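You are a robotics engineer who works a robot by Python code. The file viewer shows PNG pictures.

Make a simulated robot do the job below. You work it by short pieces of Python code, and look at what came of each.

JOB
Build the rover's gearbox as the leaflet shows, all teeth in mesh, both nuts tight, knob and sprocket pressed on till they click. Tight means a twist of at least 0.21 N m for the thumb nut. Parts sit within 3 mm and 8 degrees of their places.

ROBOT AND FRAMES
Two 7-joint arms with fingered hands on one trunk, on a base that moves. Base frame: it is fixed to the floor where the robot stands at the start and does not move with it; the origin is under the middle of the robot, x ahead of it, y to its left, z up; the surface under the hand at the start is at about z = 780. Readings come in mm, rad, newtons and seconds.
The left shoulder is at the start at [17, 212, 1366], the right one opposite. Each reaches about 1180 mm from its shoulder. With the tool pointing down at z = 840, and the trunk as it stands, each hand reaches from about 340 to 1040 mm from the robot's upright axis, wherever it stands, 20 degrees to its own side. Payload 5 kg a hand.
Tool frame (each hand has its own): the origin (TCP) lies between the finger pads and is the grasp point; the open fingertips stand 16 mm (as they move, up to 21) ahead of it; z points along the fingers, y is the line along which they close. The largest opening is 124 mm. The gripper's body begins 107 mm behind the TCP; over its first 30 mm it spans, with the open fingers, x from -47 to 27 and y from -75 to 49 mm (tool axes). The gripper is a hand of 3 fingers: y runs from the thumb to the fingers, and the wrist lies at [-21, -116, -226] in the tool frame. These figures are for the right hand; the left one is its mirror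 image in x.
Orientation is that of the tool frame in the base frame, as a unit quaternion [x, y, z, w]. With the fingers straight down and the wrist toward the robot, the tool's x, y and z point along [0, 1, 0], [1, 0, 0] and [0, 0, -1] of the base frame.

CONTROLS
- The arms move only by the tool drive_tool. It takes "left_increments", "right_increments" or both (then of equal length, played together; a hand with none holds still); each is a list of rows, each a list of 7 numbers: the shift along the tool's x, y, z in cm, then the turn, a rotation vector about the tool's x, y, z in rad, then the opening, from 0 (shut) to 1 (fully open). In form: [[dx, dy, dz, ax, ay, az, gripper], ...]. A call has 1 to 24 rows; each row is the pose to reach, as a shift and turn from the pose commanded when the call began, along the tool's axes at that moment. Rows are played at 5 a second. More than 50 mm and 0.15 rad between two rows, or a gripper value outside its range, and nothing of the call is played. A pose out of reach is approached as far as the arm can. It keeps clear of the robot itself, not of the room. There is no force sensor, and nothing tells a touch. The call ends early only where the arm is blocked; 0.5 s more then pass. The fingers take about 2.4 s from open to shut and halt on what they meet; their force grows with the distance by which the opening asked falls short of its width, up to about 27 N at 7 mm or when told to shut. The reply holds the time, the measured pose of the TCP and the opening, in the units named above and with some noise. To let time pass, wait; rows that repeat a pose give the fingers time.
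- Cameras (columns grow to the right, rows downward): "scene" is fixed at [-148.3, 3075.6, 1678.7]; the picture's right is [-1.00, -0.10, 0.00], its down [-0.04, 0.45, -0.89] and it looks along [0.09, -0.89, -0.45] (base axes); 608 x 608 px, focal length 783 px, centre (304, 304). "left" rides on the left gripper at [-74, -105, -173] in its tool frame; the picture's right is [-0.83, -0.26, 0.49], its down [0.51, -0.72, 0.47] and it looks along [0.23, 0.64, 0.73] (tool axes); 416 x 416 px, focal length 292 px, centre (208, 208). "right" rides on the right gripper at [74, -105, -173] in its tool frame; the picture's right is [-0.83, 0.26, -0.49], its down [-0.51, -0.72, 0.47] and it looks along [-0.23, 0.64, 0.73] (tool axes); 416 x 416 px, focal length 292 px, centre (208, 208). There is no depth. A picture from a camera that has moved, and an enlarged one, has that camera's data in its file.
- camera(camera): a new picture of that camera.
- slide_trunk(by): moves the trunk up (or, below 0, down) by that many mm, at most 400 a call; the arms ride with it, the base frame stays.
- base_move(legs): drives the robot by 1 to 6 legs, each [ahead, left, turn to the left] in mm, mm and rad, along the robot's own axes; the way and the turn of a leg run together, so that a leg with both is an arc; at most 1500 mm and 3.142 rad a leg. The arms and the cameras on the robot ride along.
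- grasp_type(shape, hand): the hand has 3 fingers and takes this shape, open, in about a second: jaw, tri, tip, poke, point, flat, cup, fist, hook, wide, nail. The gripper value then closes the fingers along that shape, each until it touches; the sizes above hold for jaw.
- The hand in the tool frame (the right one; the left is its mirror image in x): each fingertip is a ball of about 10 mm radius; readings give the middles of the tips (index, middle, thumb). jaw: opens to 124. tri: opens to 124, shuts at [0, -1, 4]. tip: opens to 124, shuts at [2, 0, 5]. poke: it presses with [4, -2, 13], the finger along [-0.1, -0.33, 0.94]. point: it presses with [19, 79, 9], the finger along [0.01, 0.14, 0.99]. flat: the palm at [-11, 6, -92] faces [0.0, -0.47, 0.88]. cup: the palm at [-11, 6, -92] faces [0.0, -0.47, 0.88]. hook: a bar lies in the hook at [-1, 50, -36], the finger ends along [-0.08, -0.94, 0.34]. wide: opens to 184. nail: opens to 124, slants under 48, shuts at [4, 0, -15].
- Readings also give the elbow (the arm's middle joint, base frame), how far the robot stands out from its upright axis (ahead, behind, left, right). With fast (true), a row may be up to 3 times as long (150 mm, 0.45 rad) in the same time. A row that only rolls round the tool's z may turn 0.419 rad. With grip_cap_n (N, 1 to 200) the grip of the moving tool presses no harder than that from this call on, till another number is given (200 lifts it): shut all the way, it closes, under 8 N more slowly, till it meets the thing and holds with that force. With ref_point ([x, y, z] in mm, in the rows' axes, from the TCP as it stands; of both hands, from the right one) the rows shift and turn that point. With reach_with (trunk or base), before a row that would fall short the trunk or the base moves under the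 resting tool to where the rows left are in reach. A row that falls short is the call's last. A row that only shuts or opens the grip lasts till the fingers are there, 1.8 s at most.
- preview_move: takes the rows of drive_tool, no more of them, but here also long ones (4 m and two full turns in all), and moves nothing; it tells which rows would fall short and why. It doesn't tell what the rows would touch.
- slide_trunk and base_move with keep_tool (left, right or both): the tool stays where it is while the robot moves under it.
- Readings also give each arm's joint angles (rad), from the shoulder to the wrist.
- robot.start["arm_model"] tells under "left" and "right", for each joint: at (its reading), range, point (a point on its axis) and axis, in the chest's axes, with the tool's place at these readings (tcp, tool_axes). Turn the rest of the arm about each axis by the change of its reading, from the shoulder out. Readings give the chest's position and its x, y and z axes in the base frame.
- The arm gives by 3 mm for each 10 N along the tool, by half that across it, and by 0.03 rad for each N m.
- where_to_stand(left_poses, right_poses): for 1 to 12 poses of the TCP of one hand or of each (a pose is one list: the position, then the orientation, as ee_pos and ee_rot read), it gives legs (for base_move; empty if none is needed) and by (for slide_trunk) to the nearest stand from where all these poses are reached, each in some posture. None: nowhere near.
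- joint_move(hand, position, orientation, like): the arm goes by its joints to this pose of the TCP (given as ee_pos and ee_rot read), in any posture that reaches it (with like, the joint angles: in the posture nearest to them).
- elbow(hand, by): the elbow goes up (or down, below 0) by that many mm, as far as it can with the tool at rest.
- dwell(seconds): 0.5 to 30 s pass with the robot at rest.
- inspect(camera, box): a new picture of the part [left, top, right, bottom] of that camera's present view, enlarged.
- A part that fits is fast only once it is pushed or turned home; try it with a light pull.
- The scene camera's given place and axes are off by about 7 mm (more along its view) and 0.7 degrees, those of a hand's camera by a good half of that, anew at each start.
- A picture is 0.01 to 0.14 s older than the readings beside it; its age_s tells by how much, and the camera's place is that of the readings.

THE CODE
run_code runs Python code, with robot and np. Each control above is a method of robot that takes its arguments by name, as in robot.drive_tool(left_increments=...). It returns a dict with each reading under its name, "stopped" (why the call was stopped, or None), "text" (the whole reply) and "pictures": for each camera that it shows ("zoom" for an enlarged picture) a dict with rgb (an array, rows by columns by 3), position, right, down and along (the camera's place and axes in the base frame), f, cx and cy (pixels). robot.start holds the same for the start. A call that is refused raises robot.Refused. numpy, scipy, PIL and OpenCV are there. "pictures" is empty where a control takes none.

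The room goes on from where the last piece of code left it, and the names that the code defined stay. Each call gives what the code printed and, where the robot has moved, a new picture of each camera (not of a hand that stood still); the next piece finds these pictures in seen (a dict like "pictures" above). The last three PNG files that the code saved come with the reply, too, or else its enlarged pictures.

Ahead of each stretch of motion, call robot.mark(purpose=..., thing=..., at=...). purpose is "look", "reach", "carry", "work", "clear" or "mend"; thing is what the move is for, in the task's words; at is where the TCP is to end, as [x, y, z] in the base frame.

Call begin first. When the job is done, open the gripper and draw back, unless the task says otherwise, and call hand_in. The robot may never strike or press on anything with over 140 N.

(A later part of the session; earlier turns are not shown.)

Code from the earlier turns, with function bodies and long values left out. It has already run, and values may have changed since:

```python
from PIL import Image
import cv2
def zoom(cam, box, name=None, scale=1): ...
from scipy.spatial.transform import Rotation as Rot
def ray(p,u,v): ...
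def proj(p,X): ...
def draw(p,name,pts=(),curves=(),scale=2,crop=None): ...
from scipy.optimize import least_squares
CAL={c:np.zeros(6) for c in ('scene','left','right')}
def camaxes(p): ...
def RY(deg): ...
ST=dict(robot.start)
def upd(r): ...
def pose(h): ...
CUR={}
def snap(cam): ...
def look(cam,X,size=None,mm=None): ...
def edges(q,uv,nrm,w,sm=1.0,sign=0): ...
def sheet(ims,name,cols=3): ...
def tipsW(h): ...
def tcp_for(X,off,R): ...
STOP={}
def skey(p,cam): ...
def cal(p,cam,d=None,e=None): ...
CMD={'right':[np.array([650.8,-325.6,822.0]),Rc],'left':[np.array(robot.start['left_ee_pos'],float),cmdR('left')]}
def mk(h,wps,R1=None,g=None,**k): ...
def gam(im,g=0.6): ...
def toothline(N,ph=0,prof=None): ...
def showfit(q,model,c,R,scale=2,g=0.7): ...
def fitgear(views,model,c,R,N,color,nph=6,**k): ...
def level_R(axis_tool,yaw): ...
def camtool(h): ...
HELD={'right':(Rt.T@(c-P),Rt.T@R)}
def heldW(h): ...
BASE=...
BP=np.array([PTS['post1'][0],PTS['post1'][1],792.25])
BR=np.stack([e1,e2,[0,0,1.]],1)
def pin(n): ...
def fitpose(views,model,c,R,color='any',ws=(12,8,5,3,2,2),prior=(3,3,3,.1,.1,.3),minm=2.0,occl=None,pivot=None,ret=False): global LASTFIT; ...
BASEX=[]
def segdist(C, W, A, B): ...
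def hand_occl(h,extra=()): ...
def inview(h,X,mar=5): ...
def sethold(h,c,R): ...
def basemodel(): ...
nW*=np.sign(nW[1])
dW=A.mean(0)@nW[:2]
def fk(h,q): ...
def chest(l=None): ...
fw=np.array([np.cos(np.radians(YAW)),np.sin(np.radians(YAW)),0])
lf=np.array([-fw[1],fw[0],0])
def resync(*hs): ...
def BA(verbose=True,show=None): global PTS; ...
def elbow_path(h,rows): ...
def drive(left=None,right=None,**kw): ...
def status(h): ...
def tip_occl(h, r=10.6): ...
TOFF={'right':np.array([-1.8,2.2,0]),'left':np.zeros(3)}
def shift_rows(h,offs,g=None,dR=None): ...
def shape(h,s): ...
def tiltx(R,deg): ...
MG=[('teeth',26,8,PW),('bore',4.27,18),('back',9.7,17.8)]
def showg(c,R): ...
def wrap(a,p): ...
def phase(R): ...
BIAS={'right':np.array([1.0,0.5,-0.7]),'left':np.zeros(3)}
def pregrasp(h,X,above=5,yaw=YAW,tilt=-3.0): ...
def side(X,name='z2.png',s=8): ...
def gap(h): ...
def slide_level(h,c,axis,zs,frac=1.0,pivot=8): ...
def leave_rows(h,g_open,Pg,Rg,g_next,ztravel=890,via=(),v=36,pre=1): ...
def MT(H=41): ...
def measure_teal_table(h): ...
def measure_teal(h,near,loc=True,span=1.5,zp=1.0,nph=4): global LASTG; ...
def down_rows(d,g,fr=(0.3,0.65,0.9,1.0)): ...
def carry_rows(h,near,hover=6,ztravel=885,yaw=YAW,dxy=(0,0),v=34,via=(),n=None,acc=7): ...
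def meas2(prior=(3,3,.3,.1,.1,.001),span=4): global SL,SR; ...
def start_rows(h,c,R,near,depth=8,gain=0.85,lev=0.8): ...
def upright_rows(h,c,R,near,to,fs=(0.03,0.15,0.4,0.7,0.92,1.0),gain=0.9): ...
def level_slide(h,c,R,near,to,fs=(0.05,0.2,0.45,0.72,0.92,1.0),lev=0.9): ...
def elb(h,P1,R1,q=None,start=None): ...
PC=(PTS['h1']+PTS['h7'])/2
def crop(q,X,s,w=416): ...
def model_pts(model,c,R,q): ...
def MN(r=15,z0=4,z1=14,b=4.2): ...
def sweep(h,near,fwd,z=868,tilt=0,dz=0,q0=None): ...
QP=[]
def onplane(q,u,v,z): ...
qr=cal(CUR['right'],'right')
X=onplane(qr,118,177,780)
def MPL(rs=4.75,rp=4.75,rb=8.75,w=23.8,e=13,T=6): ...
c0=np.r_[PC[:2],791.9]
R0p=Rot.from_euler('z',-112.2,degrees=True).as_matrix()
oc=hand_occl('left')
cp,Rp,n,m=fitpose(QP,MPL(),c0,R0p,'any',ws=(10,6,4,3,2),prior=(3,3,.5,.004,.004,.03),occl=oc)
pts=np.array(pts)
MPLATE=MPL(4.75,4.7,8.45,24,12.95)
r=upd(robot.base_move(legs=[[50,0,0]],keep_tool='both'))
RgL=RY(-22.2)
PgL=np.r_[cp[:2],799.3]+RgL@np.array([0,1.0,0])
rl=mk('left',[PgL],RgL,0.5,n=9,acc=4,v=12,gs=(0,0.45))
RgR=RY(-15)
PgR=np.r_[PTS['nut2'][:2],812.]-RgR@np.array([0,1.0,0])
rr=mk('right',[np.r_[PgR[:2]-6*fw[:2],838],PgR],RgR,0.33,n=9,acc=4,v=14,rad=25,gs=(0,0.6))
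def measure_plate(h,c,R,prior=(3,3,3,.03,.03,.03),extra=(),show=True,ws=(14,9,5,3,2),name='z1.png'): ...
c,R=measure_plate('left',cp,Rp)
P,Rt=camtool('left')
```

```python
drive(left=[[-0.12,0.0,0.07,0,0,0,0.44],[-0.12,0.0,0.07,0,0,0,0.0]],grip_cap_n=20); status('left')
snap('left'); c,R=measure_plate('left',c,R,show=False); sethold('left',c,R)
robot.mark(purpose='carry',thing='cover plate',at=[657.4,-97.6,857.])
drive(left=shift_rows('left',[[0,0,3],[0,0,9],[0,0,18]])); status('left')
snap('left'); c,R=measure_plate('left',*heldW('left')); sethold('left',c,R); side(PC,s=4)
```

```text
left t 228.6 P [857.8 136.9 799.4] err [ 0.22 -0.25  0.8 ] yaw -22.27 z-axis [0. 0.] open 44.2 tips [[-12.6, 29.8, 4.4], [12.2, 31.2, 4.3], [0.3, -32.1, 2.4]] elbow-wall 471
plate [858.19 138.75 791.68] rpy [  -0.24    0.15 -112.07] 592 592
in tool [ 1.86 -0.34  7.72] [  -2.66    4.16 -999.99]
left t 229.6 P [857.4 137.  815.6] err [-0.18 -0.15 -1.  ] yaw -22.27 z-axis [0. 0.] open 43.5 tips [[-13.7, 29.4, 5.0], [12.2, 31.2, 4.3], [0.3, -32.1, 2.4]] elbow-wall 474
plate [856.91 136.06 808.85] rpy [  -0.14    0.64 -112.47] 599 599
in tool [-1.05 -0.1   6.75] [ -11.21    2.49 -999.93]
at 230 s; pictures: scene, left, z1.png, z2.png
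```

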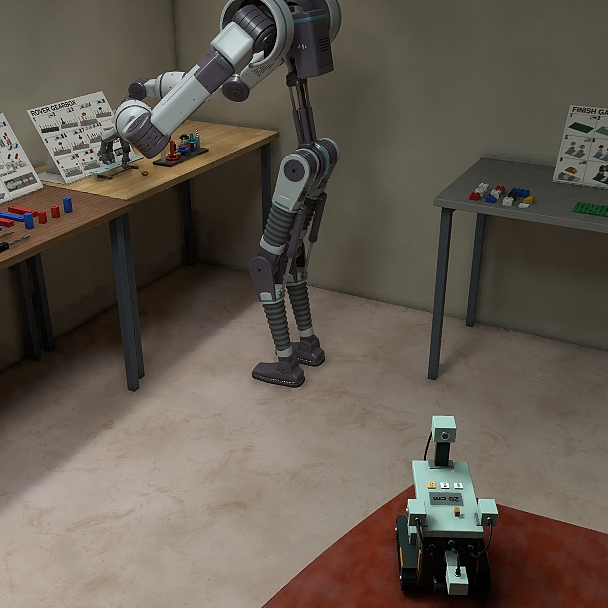

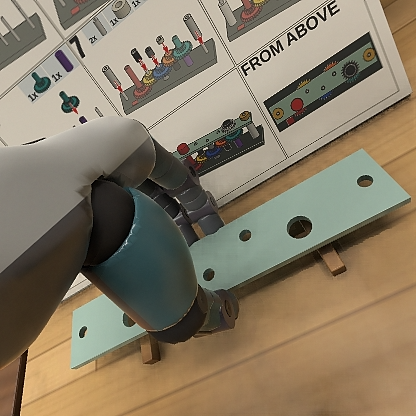

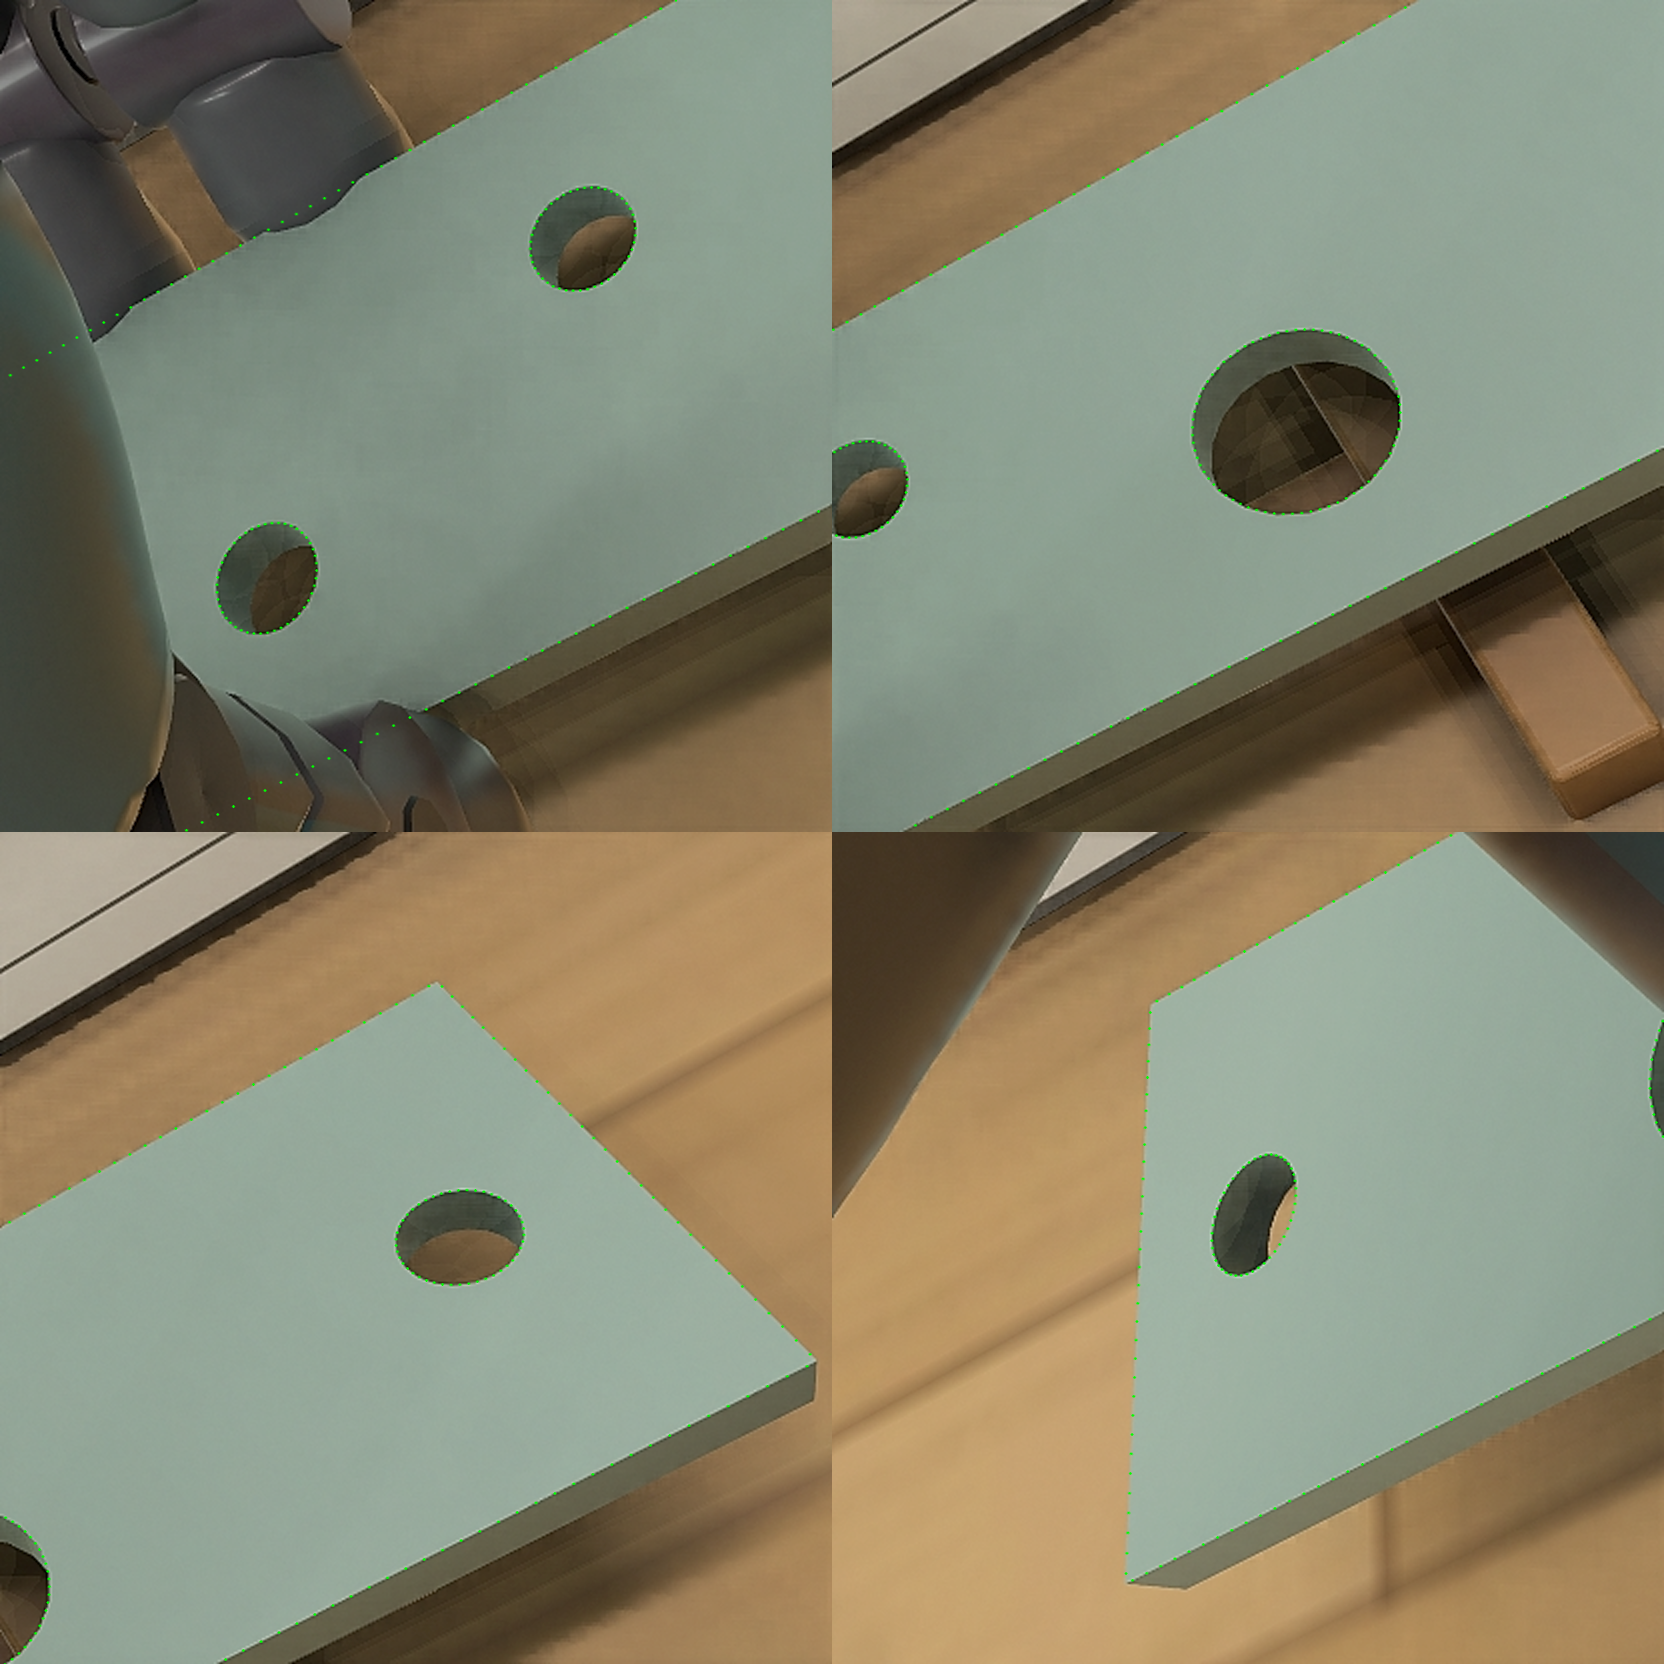

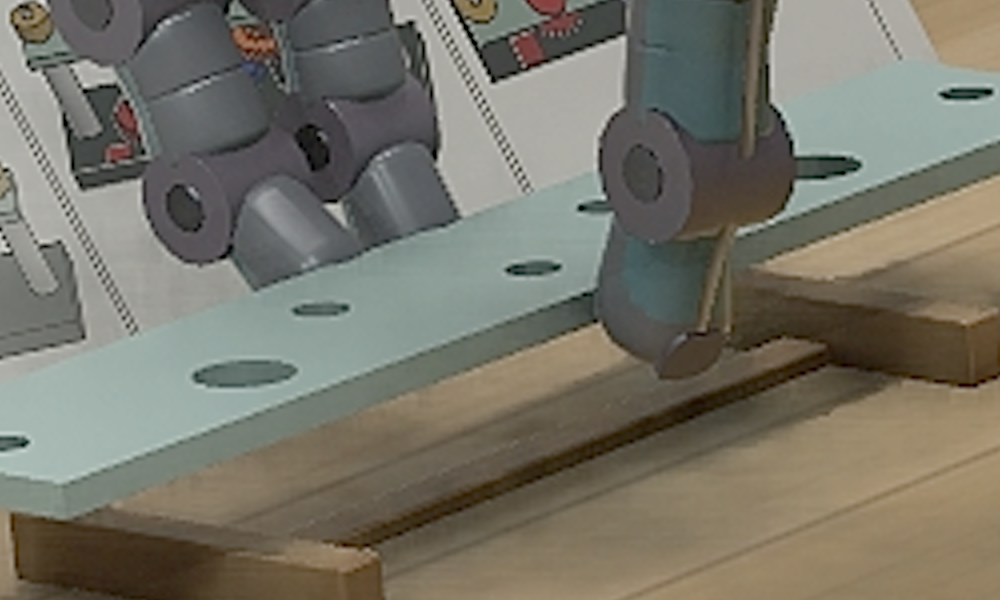

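```python
PT=BP+BR@[122.2,0,0]
def plate_pose(z,bias=(0,0,0)):
    Rg=BR@HELD['left'][1].T; return np.r_[PT[:2],z]-Rg@HELD['left'][0]-np.array(bias),Rg
Pg,Rg=plate_pose(882); P=CMD['left'][0]
rl=mk('left',[(P[0]-5,P[1]+2,904),(Pg[0],Pg[1],904),Pg],Rg,v=30,acc=5,rad=40)
print(robot.preview_move(left_increments=rl)['text'][:600]); print(ST['right_elbow'],np.array(ST['right_elbow'])@fw,np.array(ST['right_elbow'])@lf)
C,A=chest(); pts=fk('right',ST['right_joint angles'])[2]; print([(round((C+A@p)@fw),round((C+A@p)@lf),round((C+A@p)[2])) for p in pts])
snap('right'); X=np.r_[PTS['nut2'][:2],780]; q=cal(look('right',X+[0,0,10],size=80),'right')
for r in (14,14.25,14.5,14.75):
    for z0,z1 in ((4,14),(5,14),(4.5,14),(5,15)):
        res=fitgear([q],MN(r,z0,z1),X,np.eye(3),12,'any',nph=3,ws=(14,8,5,3,2,2),prior=(4,4,.05,.002,.002,.3),occl=tip_occl('right',9.5)); print(r,z0,z1,res[0],res[2:],round(phase(res[1])%30,1),round(float(np.sqrt(np.mean(np.minimum(LASTFIT[1]**2,4)))),2))
res=fitgear([q],MN(14.5,4.5,14),X,np.eye(3),12,'any',nph=3,ws=(14,8,5,3,2,2),prior=(4,4,.05,.002,.002,.3),occl=tip_occl('right',9.5))
qk=cal(look('right',PTS['knob']-[0,0,7],size=80),'right'); QK=[qk]
sheet([showfit(q,MN(14.5,4.5,14),res[0],res[1],2,.6),gam(draw(qk,None,scale=2),.7)],'z1.png',2)
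```

```text
every row is in reach
left fingertips at the last pose, as now bent (base frame): [[681.0, -120.0, 884.0], [691.0, -98.0, 885.0], [628.0, -85.0, 886.0]]
[415.6, -152.0, 1082.0] 442.2778121571755 14.754554329501353
[(66, 181, 1366), (67, 97, 1366), (173, 66, 1276), (445, 13, 1084), (586, 28, 1049), (876, 102, 1038), (909, 106, 994)]
14 4 14 [ 968.82 -243.48  780.  ] (92, 111) 1.2 0.7
14 5 14 [ 968.82 -243.33  780.  ] (67, 89) 0.4 0.96
14 4.5 14 [ 968.78 -243.32  780.  ] (88, 108) 1.2 0.74
14 5 15 [ 968.34 -242.98  780.  ] (91, 115) 0.5 0.88
14.25 4 14 [ 968.55 -243.24  780.  ] (83, 102) 0.4 0.73
14.25 5 14 [ 968.57 -243.29  780.  ] (102, 118) 0.7 0.63
14.25 4.5 14 [ 968.58 -243.38  780.  ] (81, 121) 28.6 0.96
14.25 5 15 [ 968.08 -242.68  780.  ] (83, 107) 0.5 0.83
14.5 4 14 [ 968.44 -243.32  780.  ] (57, 77) 21.9 0.85
14.5 5 14 [ 968.44 -243.39  780.  ] (63, 77) 4.7 0.92
14.5 4.5 14 [ 968.44 -243.41  780.  ] (52, 75) 9.3 0.89
14.5 5 15 [ 967.99 -242.8   780.  ] (55, 72) 7.6 0.79
14.75 4 14 [ 968.4  -243.36  780.  ] (49, 68) 17.0 0.91
14.75 5 14 [ 968.42 -243.44  780.  ] (47, 71) 14.0 0.9
14.75 4.5 14 [ 968.4  -243.43  780.  ] (49, 65) 14.0 0.84
14.75 5 15 [ 967.97 -242.84  780.  ] (48, 62) 13.1 0.84
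at 230 s; pictures: scene, z1.png
```

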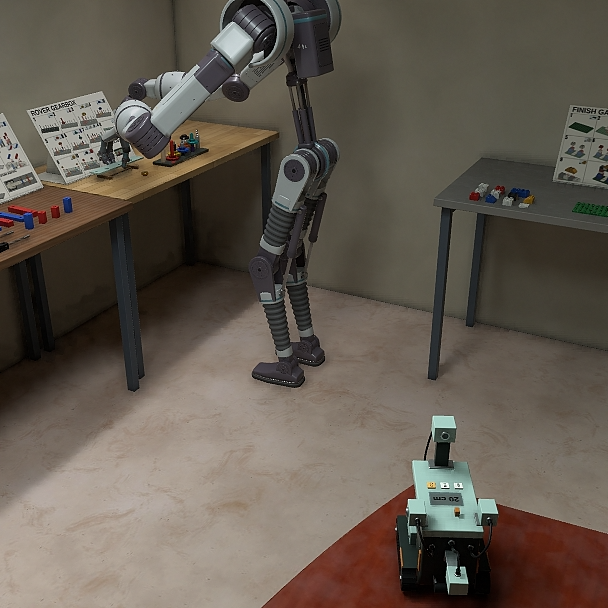

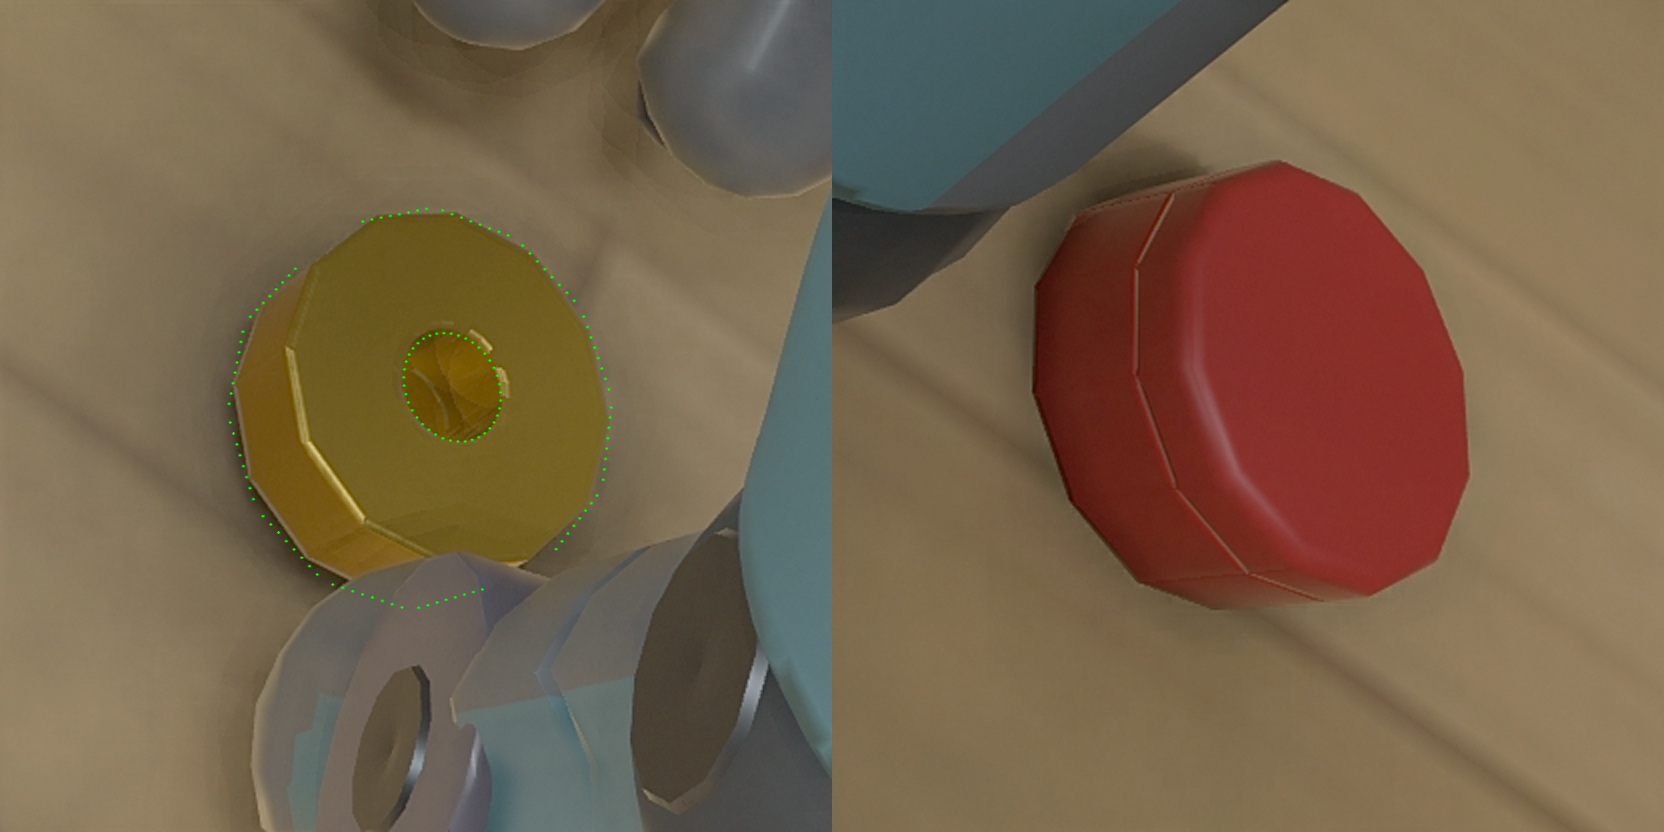

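```python
MNUT=MN(14.15,4.4,14,4.3)
cn,Rn,n,m=fitgear([q],MNUT,X,np.eye(3),12,'any',nph=6,ws=(10,6,4,3,2,2),prior=(4,4,.05,.002,.002,.3),occl=tip_occl('right',9.5)); print(cn,phase(Rn)%30,n,m)
P,Rt=pose('right'); err=P-CMD['right'][0]
Rg=tiltx(RY(-14.3),-3); Pg=tcp_for(cn+[0,0,11.4],[0,0.5,4.0],Rg)-np.array([0.3,0.2,-0.7])
robot.mark(purpose='reach',thing='thumb nut',at=Pg.tolist())
rows=mk('right',[Pg],Rg,0.31,n=4,acc=4,v=8,rs=(0,0.6)); drive(right=rows); status('right')
def nut_fit(h,c,R,prior,show=True,nph=3,span=0,size=80,M=None,color='any',zc=9):
    M=M or MNUT; q=cal(look(h,c+[0,0,zc],size=size),h); best=None; oc=tri_occl(h)
    for dx in ((0,) if span==0 else (-span,0,span)):
        for dy in ((0,) if span==0 else (-span,0,span)):
            r=fitgear([q],M,c+[dx,dy,0],R,12,color,nph=nph,ws=(12,8,5,3,2,2),prior=prior,occl=oc)
            if best is None or r[2]>best[2]: best=r
    c,R,n,m=best; print('nut',c,'tilt',R[:2,2]*1000,'phase %.1f'%(phase(R)%30),n,m)
    global LASTN; LASTN=(q,M)
    if show: sheet([showfit(q,M,c,R,2,.6)],'z1.png')
    return c,R
def tri_occl(h):
    P,Rt=camtool(h); T=np.array(ST[h+'_fingertips'],float)+TOFF[h]
    caps=[(T[0],T[0]+[0,12,-20],9.3),(T[1],T[1]+[0,12,-20],9.3),(T[2],T[2]+[0,-7,-22],10.5),(T[2]+[-9,-7,-23],T[2]+[9,-7,-23],11)]
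    caps=[(P+Rt@a,P+Rt@b,r) for a,b,r in caps]
    def f(q,W):
        o=np.zeros(len(W),bool)
        for A,B,rr in caps: o|=segdist(q['position'],W,A,B)<rr
        return o
    return f
snap('right'); cn,Rn=nut_fit('right',cn,Rn,(4,4,.05,.002,.002,.3)); P,Rt=pose('right'); print(Rt.T@(cn+[0,0,11]-P),tipsW('right'))
```

```text
[ 968.67 -243.41  780.  ] 0.7546188115608601 120 126
right t 230.7 P [ 968.2 -243.9  798. ] err [ 0.52 -0.47  1.93] yaw -14.06 z-axis [ 48.6 -10.3] open 39.7 tips [[11.9, 29.4, 5.4], [-12.2, 29.0, 4.8], [0.0, -30.1, 3.2]] elbow-wall 469
nut [ 966.88 -242.05  780.  ] tilt [ 0.1  -0.24] phase 4.4 75 98
[ 1.47 -2.07  6.91] [[ 999.84 -239.55  794.09]
 [ 993.57 -262.82  794.62]
 [ 939.19 -236.63  793.31]]
at 231 s; pictures: scene, right, z1.png
```

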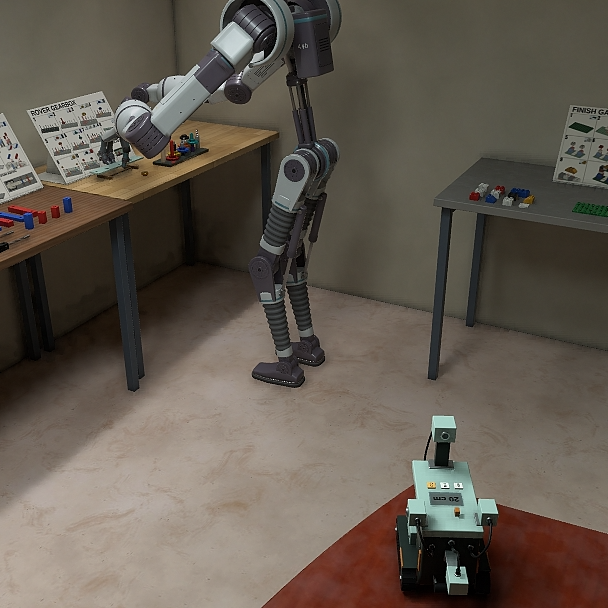

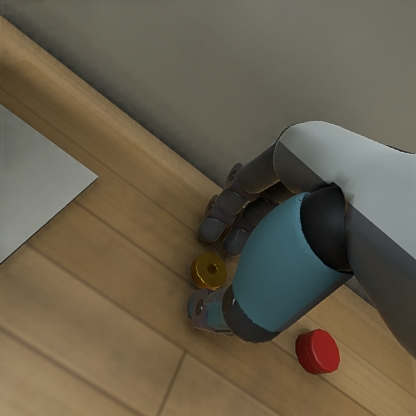

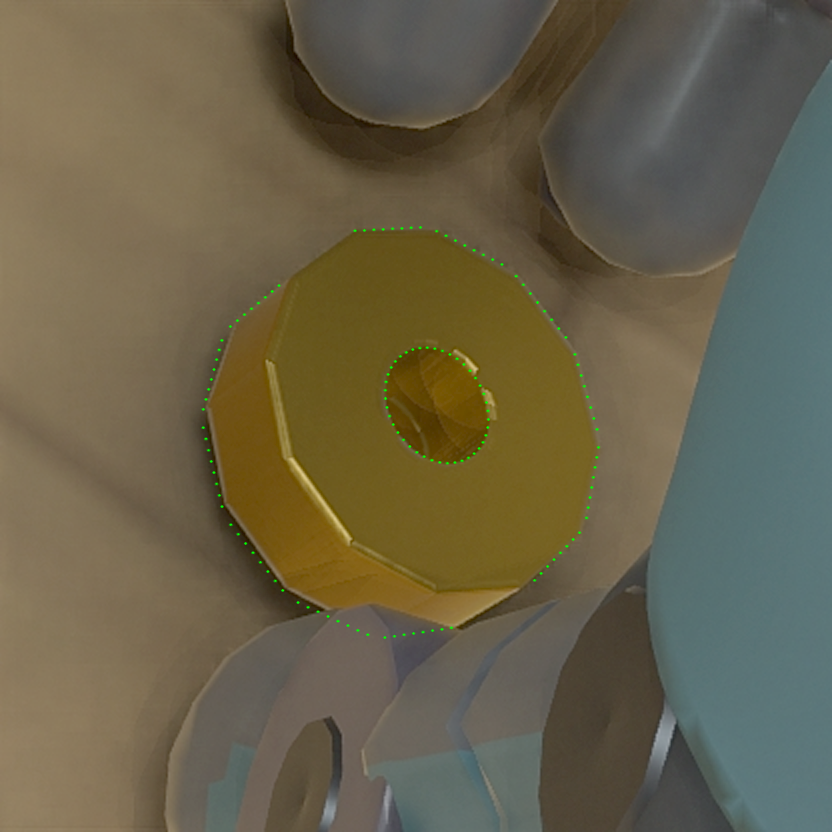

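```python
def fresh(h):
    r=robot.camera(camera=h); CUR[h]=r['pictures'][h]
    for k,v in r.items():
        if k not in('pictures','text','stopped'): ST[k]=v
    return r
r=fresh('right'); print([k for k in r if k!='pictures']); status('right'); print(CMD['right'][0], CUR['right']['position'], CUR['right'].get('age_s'))
P,Rt=pose('right'); print('cam in tool',Rt.T@(np.array(CUR['right']['position'])-P))
for zp in (.05,3):
    c2,R2=nut_fit('right',cn,Rn,(4,4,zp,.002,.002,.3),M=MN(14.0,4.4,14,4.3)); print(Rt.T@(c2+[0,0,11]-P))
```

```text
['stopped', 'text', 'taken']
right t 230.7 P [ 968.2 -243.9  798. ] err [ 0.52 -0.47  1.93] yaw -14.06 z-axis [ 48.6 -10.3] open 39.7 tips [[11.9, 29.4, 5.4], [-12.2, 29.0, 4.8], [0.0, -30.1, 3.2]] elbow-wall 469
[ 967.68 -243.43  796.07] [ 875.6 -144.1  963.3] 0.05
cam in tool [  74.63 -105.73 -170.62]
nut [ 966.9  -242.09  779.99] tilt [ 0.14 -0.33] phase 0.8 96 121
[ 1.43 -2.04  6.92]
nut [ 967.32 -242.52  779.27] tilt [ 0.16 -0.29] phase 0.7 115 121
[ 1.11 -1.57  7.67]
at 231 s; pictures: z1.png
```

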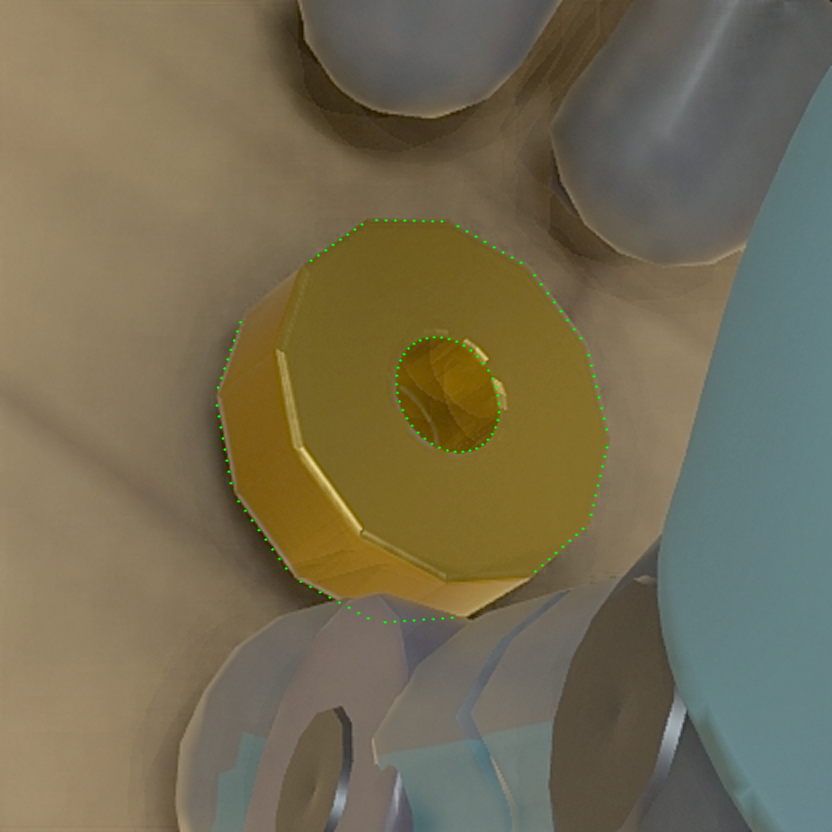

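```python
MNUT=MN(14.0,4.4,14,4.3); cn,Rn=c2,R2
drive(right=[[0.06,-0.13,0.16,0,0,0,0.28],[0.06,-0.13,0.16,0,0,0,0.0]],grip_cap_n=12); status('right')
snap('right'); cn,Rn=nut_fit('right',cn+[0,0,0.7],Rn,(4,4,1,.05,.05,.3),show=False); sethold('right',cn,Rn)
robot.mark(purpose='carry',thing='thumb nut',at=(pin('post2')+[0,0,14]).tolist())
drive(right=shift_rows('right',[[0,0,4],[0,0,12],[0,0,20]])); status('right')
snap('right'); cn,Rn=nut_fit('right',*heldW('right'),(4,4,2,.1,.1,.3),span=1.5); sethold('right',cn,Rn)
```

```text
right t 232.0 P [ 966.6 -242.4  796.1] err [-0.05  0.15  1.7 ] yaw -14.06 z-axis [ 48.6 -10.3] open 25.8 tips [[11.8, 20.7, 4.6], [-12.2, 19.9, 3.4], [0.1, -17.3, 2.3]] elbow-wall 470
nut [ 970.13 -242.91  779.74] tilt [-6.95 -7.14] phase 3.8 59 63
in tool [ 0.34  2.73 16.52] [  -6.77   44.63 -998.98]
right t 233.0 P [ 967.6 -242.2  813.4] err [ 0.95  0.35 -1.  ] yaw -14.22 z-axis [ 51.  -13.5] open 21.0 tips [[11.6, 20.7, 4.8], [-13.4, 18.6, 3.9], [0.1, -17.5, 3.2]] elbow-wall 464
nut [ 972.22 -243.23  797.88] tilt [-6.12 22.92] phase 3.7 62 74
in tool [ 0.14  3.91 15.74] [  20.17   41.22 -998.95]
at 233 s; pictures: scene, right, z1.png
```

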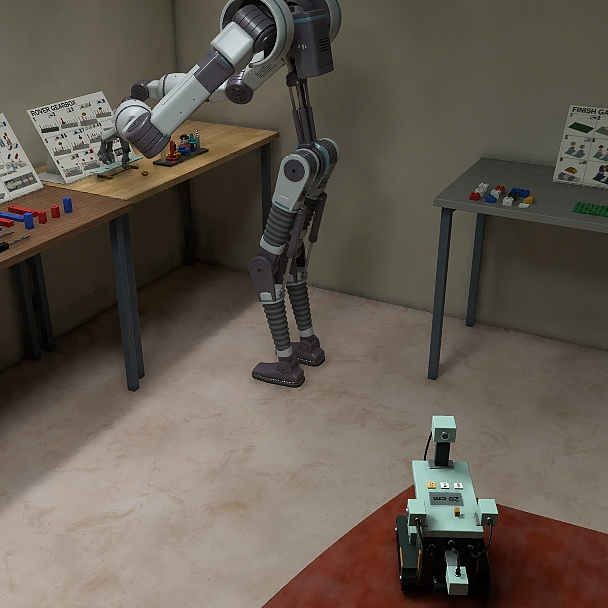

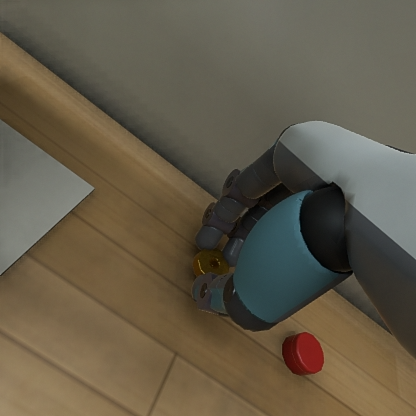

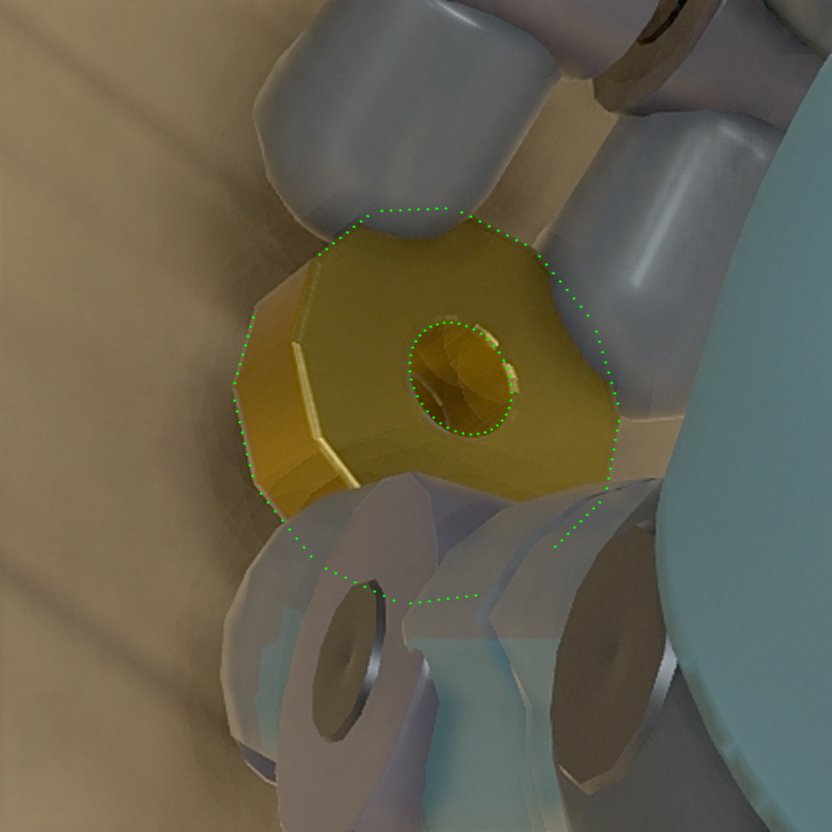

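```python
Pw=np.r_[(790*fw+(-70)*lf)[:2],905.]; Rw=level_R(HELD['right'][1][:,2],-5)
P=CMD['right'][0]; rr=mk('right',[(P[0]-12,P[1]-4,885),Pw],Rw,v=34,acc=8,rad=50)
Pg,Rg=plate_pose(882.5,BIAS['left']); P=CMD['left'][0]
rl=mk('left',[(P[0]-8,P[1]+3,906),(Pg[0],Pg[1],906),Pg],Rg,v=30,acc=5,rad=40)
print(len(rl),len(rr),robot.preview_move(left_increments=rl,right_increments=rr+[rr[-1]]*(len(rl)-len(rr)))['text'][:100], min(e@nW-dW for _,e in elbow_path('right',rr)))
robot.mark(purpose='carry',thing='cover plate',at=[657.4,-97.6,857.])
drive(left=rl,right=rr); status('left'); status('right')
snap('left'); Image.fromarray(gam(draw(cal(zoom('left',[0,0,416,416]),'left'),None,scale=3),.8)).save('z2.png'); side(PT+[0,0,70],s=3,name='z3.png')
```

```text
19 14 every row is in reach
left fingertips at the last pose, as now bent (base frame): [[680.0, -121.0, 8 232.367883573808
left t 237.2 P [656.8 -97.4 889.5] err [-0.77 -0.01 -0.34] yaw -22.01 z-axis [  2.3 -10.5] open 41.5 tips [[-13.7, 29.4, 5.0], [11.9, 29.7, 5.1], [0.1, -31.4, 2.7]] elbow-wall 233
right t 237.2 P [ 707.3 -360.3  902.8] err [ 1.05  0.54 -2.2 ] yaw -4.89 z-axis [44.5 13.7] open 21.0 tips [[11.6, 20.7, 4.8], [-13.4, 18.6, 3.9], [0.1, -17.5, 3.2]] elbow-wall 233
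at 237 s; pictures: scene, right, left, z2.png, z3.png
```

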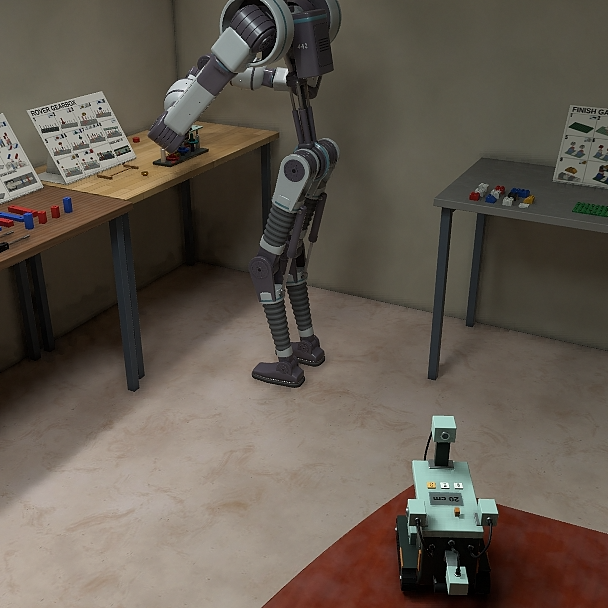

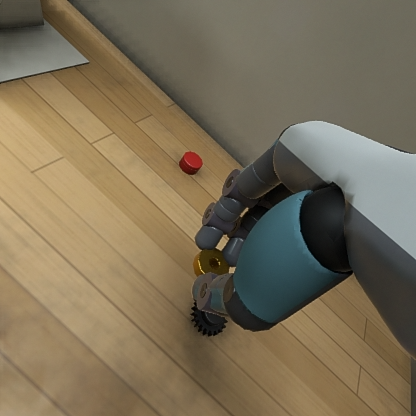

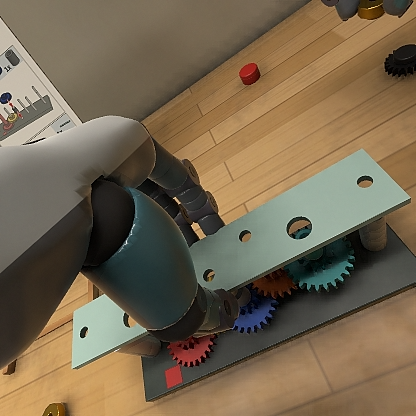

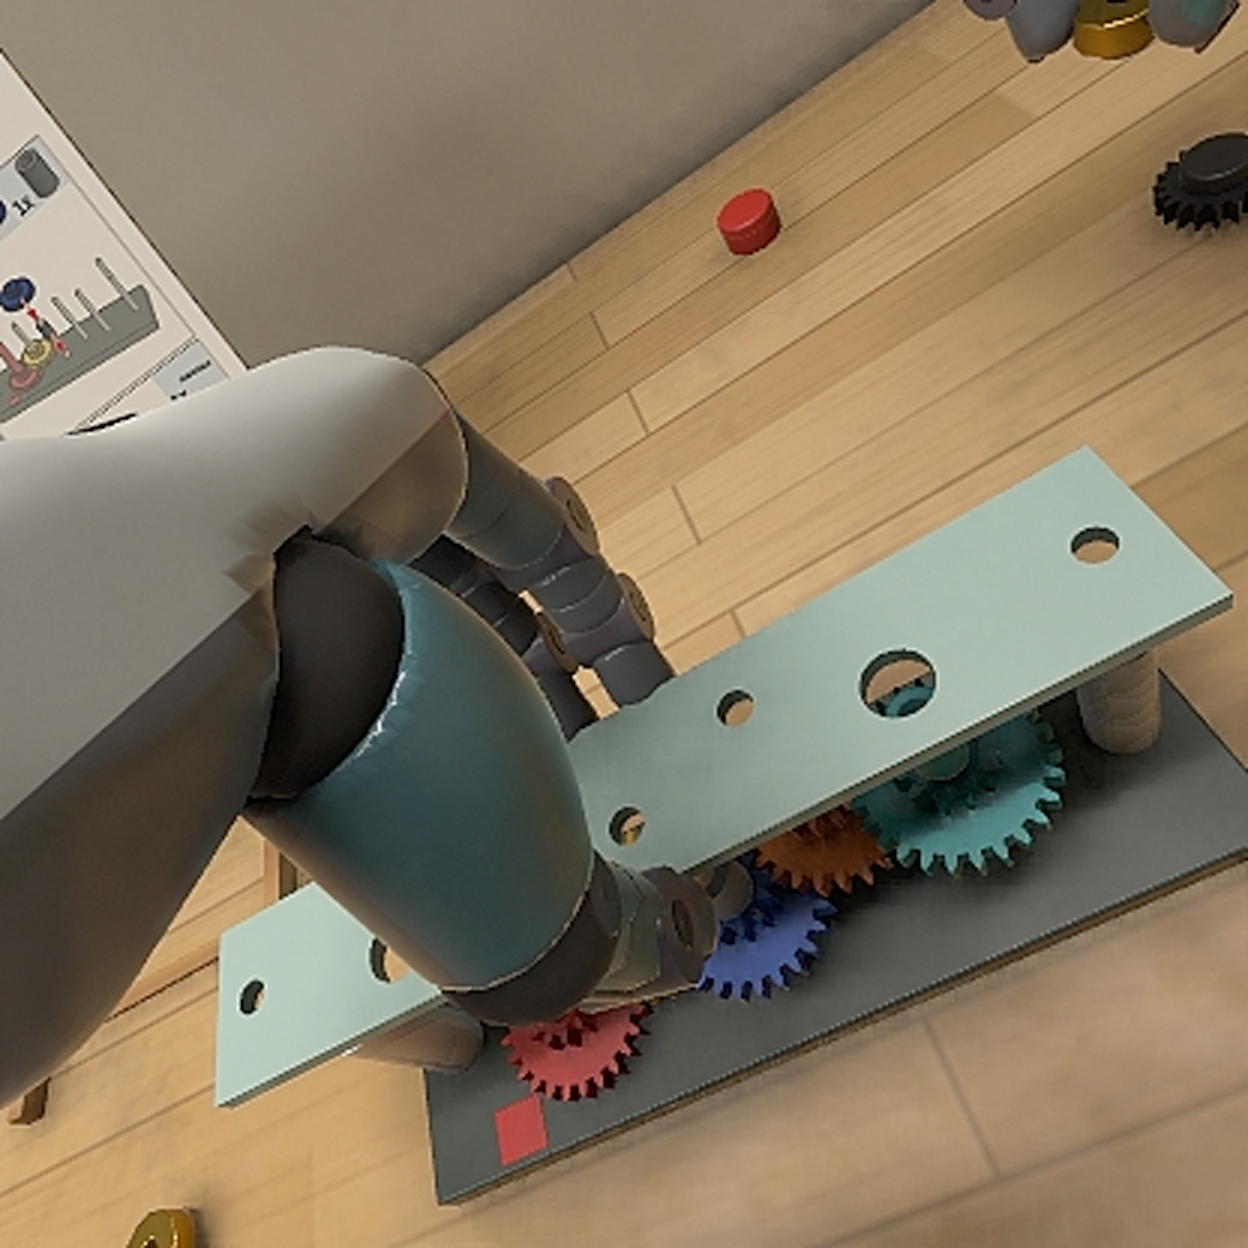

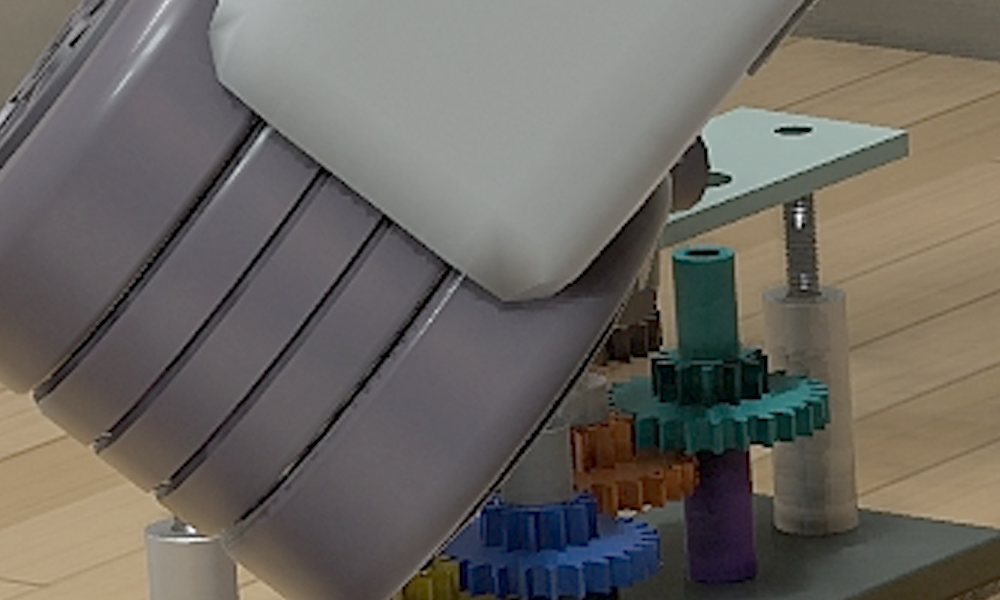

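```python
def plate_occl(c,R,mg=1.0):
    def f(q,W):
        o=np.zeros(len(W),bool); C=R.T@(q['position']-c); Wl=(W-c)@R
        for z in (0,3,6):
            s=(z-Wl[:,2])/(C[2]-Wl[:,2]); X=Wl+(C-Wl)*s[:,None]
            o|=(s>0.003)&(abs(X[:,0])<135.2+mg)&(abs(X[:,1])<24+mg)
        return o
    return f
def anyof(*fs): return lambda q,W: np.any([f(q,W) for f in fs],axis=0)
GZ={'a1':794.1,'a2':803.1,'a3':812.1,'a4':821.1,'a5':830.1}; GC={'a1':'red','a2':'yel','a3':'blue','a4':'org','a5':'teal'}; GPH={}
def disc_occl(n0):
    def f(q,W):
        o=np.zeros(len(W),bool)
        for n in GZ:
            for z,r in ((GZ[n],28.2),(GZ[n]+8,28.2),(GZ[n]+17,14.5),(GZ[n]+12,14.5)):
                s=(z-W[:,2])/(q['position'][2]-W[:,2]); X=W+(q['position']-W)*s[:,None]
                o|=(z>W[:,2]+0.7)&(np.linalg.norm(X[:,:2]-pin(n)[:2],axis=1)<r)
        return o
    return f
def gear_phases(h,oc,names=('a1','a3','a4','a5')):
    for n in names:
        c0=np.r_[pin(n)[:2],GZ[n]]
        if not inview(h,c0): continue
        q=cal(look(h,c0+[0,0,8],mm=66),h)
        try: r=fitgear([q],[MG[0]],c0,np.eye(3),26,GC[n],nph=6,ws=(10,6,3,2),prior=(1.5,1.5,.3,.003,.003,.3),occl=oc)
        except Exception as e: print(n,e); continue
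        print(n,r[0]-c0,'phase %.2f'%(phase(r[1])%(360/26)),r[2:]); 
        if r[2]>40: GPH[n]=phase(r[1])%(360/26)
def gearbox_model():
    M=basemodel()[:2]
    for n,ph in GPH.items():
        Rl=BR.T@Rot.from_euler('z',ph,degrees=True).as_matrix(); V=toothline(26,0,MG[0][3])@Rl.T+np.r_[BASE[n][:2],GZ[n]+8-BP[2]]; M.append(('poly',V,1.0))
    for n in ('post1','post2'): M+= [('side',10,3,55,BASE[n][:2]),('front',9.9,1.3,BASE[n][:2])]
    return M+BASEX
def locate2(h,near,oc,Xs,name='z2.png',mm=75,apply=True,M=None):
    key=skey(CUR[h],h); STOP.pop(key,None); q0=cal(CUR[h],h); M=M or gearbox_model(); V=[cal(look(h,X,mm=mm),h) for X in Xs if inview(h,X)]; best=None; pv=np.array(near,float)
    for d in ((0,0),(1.5,0),(-1.5,0),(0,1.5),(0,-1.5)):
        r=fitpose(V,M,BP+np.r_[d,0],BR,ws=(8,5,3),prior=(2,2,1.5,.006,.006,.006),occl=oc,pivot=pv)
        if best is None or r[2]>best[2]: best=r
        if best[2]>0.75*best[3] and best[2]>400: break
    c,R,n,m=fitpose(V,M,best[0],best[1],ws=(3,2,2),prior=(2,2,1.5,.006,.006,.006),occl=oc,pivot=pv)
    print('base seen off by',c+R@pv-(BP+BR@pv),Rot.from_matrix(R@BR.T).as_rotvec()*1000,n,m)
    if name:
        ims=[]; data,r=LASTFIT; k=0
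        for q,P,e,nr in data:
            im=gam(q['rgb'],0.7).copy()
            for (u,v),rr in zip(proj(q,c+P@R.T)-0.5,r[k:k+len(P)]): cv2.circle(im,(int(u*16),int(v*16)),10,(0,255,0) if abs(rr)<1 else (255,0,255),-1,cv2.LINE_AA,4)
            k+=len(P); ims.append(im)
        sheet(ims,name,3)
    if apply:
        D=BR@R.T; pos=BP+D@(q0['position']-c); Mx=D@camaxes(q0); M0=camaxes(CUR[h])
        STOP[key]=np.r_[M0.T@(pos-np.array(CUR[h]['position'])),Rot.from_matrix(M0.T@Mx).as_rotvec()]-CAL[h]
    return c,R
def plate_report(c,R):
    for n in ('post1','a1','a5','post2'):
        b=BASE[n]; X=c+R@[b[0]-122.2,b[1],0]; print('  ',n,'hole - pin (along, across, over tip)',np.r_[(BR.T@(X-pin(n)))[:2],X[2]-pin(n)[2]])
    print('   tilt (about long, about cross, yaw) mrad',Rot.from_matrix(BR.T@R).as_rotvec()*1000)
XS=[BP+BR@np.array(x) for x in ([10,-30,0],[55,-25,8],[122,-25,20],[190,-20,40],[250,-15,5],[200,-44,0])]
snap('left'); c,R=measure_plate('left',*heldW('left'),show=False)
oc=anyof(hand_occl('left'),plate_occl(c,R),disc_occl(None)); gear_phases('left',oc)
locate2('left',[122,0,82],oc,XS); sethold0=HELD['left']
c,R=measure_plate('left',*heldW('left'),show=False); sethold('left',c,R); plate_report(c,R)
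```

```text
plate [656.69 -97.6  882.46] rpy [   0.6    -0.32 -112.47] 559 559
a1 [-1.41  0.22  0.16] phase 2.35 (183, 197)
a3 [-1.58 -0.13  0.06] phase 12.00 (138, 143)
a4 [-1.93 -0.09  0.02] phase 10.14 (100, 104)
a5 [-1.69  0.27  0.19] phase 7.85 (216, 227)
base seen off by [-1.57 -0.38 -0.45] [ 7.49 -3.12  1.13] 640 794
plate [658.29 -97.17 882.9 ] rpy [   0.6    -0.78 -112.53] 559 559
in tool [-0.17 -0.07  7.05] [  -3.25   -4.36 -999.99]
   post1 hole - pin (along, across, over tip) [-0.73  1.67  6.27]
   a1 hole - pin (along, across, over tip) [-0.8   1.27 22.88]
   a5 hole - pin (along, across, over tip) [-0.82  0.1  24.85]
   post2 hole - pin (along, across, over tip) [-0.76 -0.31  9.62]
   tilt (about long, about cross, yaw) mrad [ 10.39 -13.74  -8.05]
at 237 s; pictures: z2.png
```

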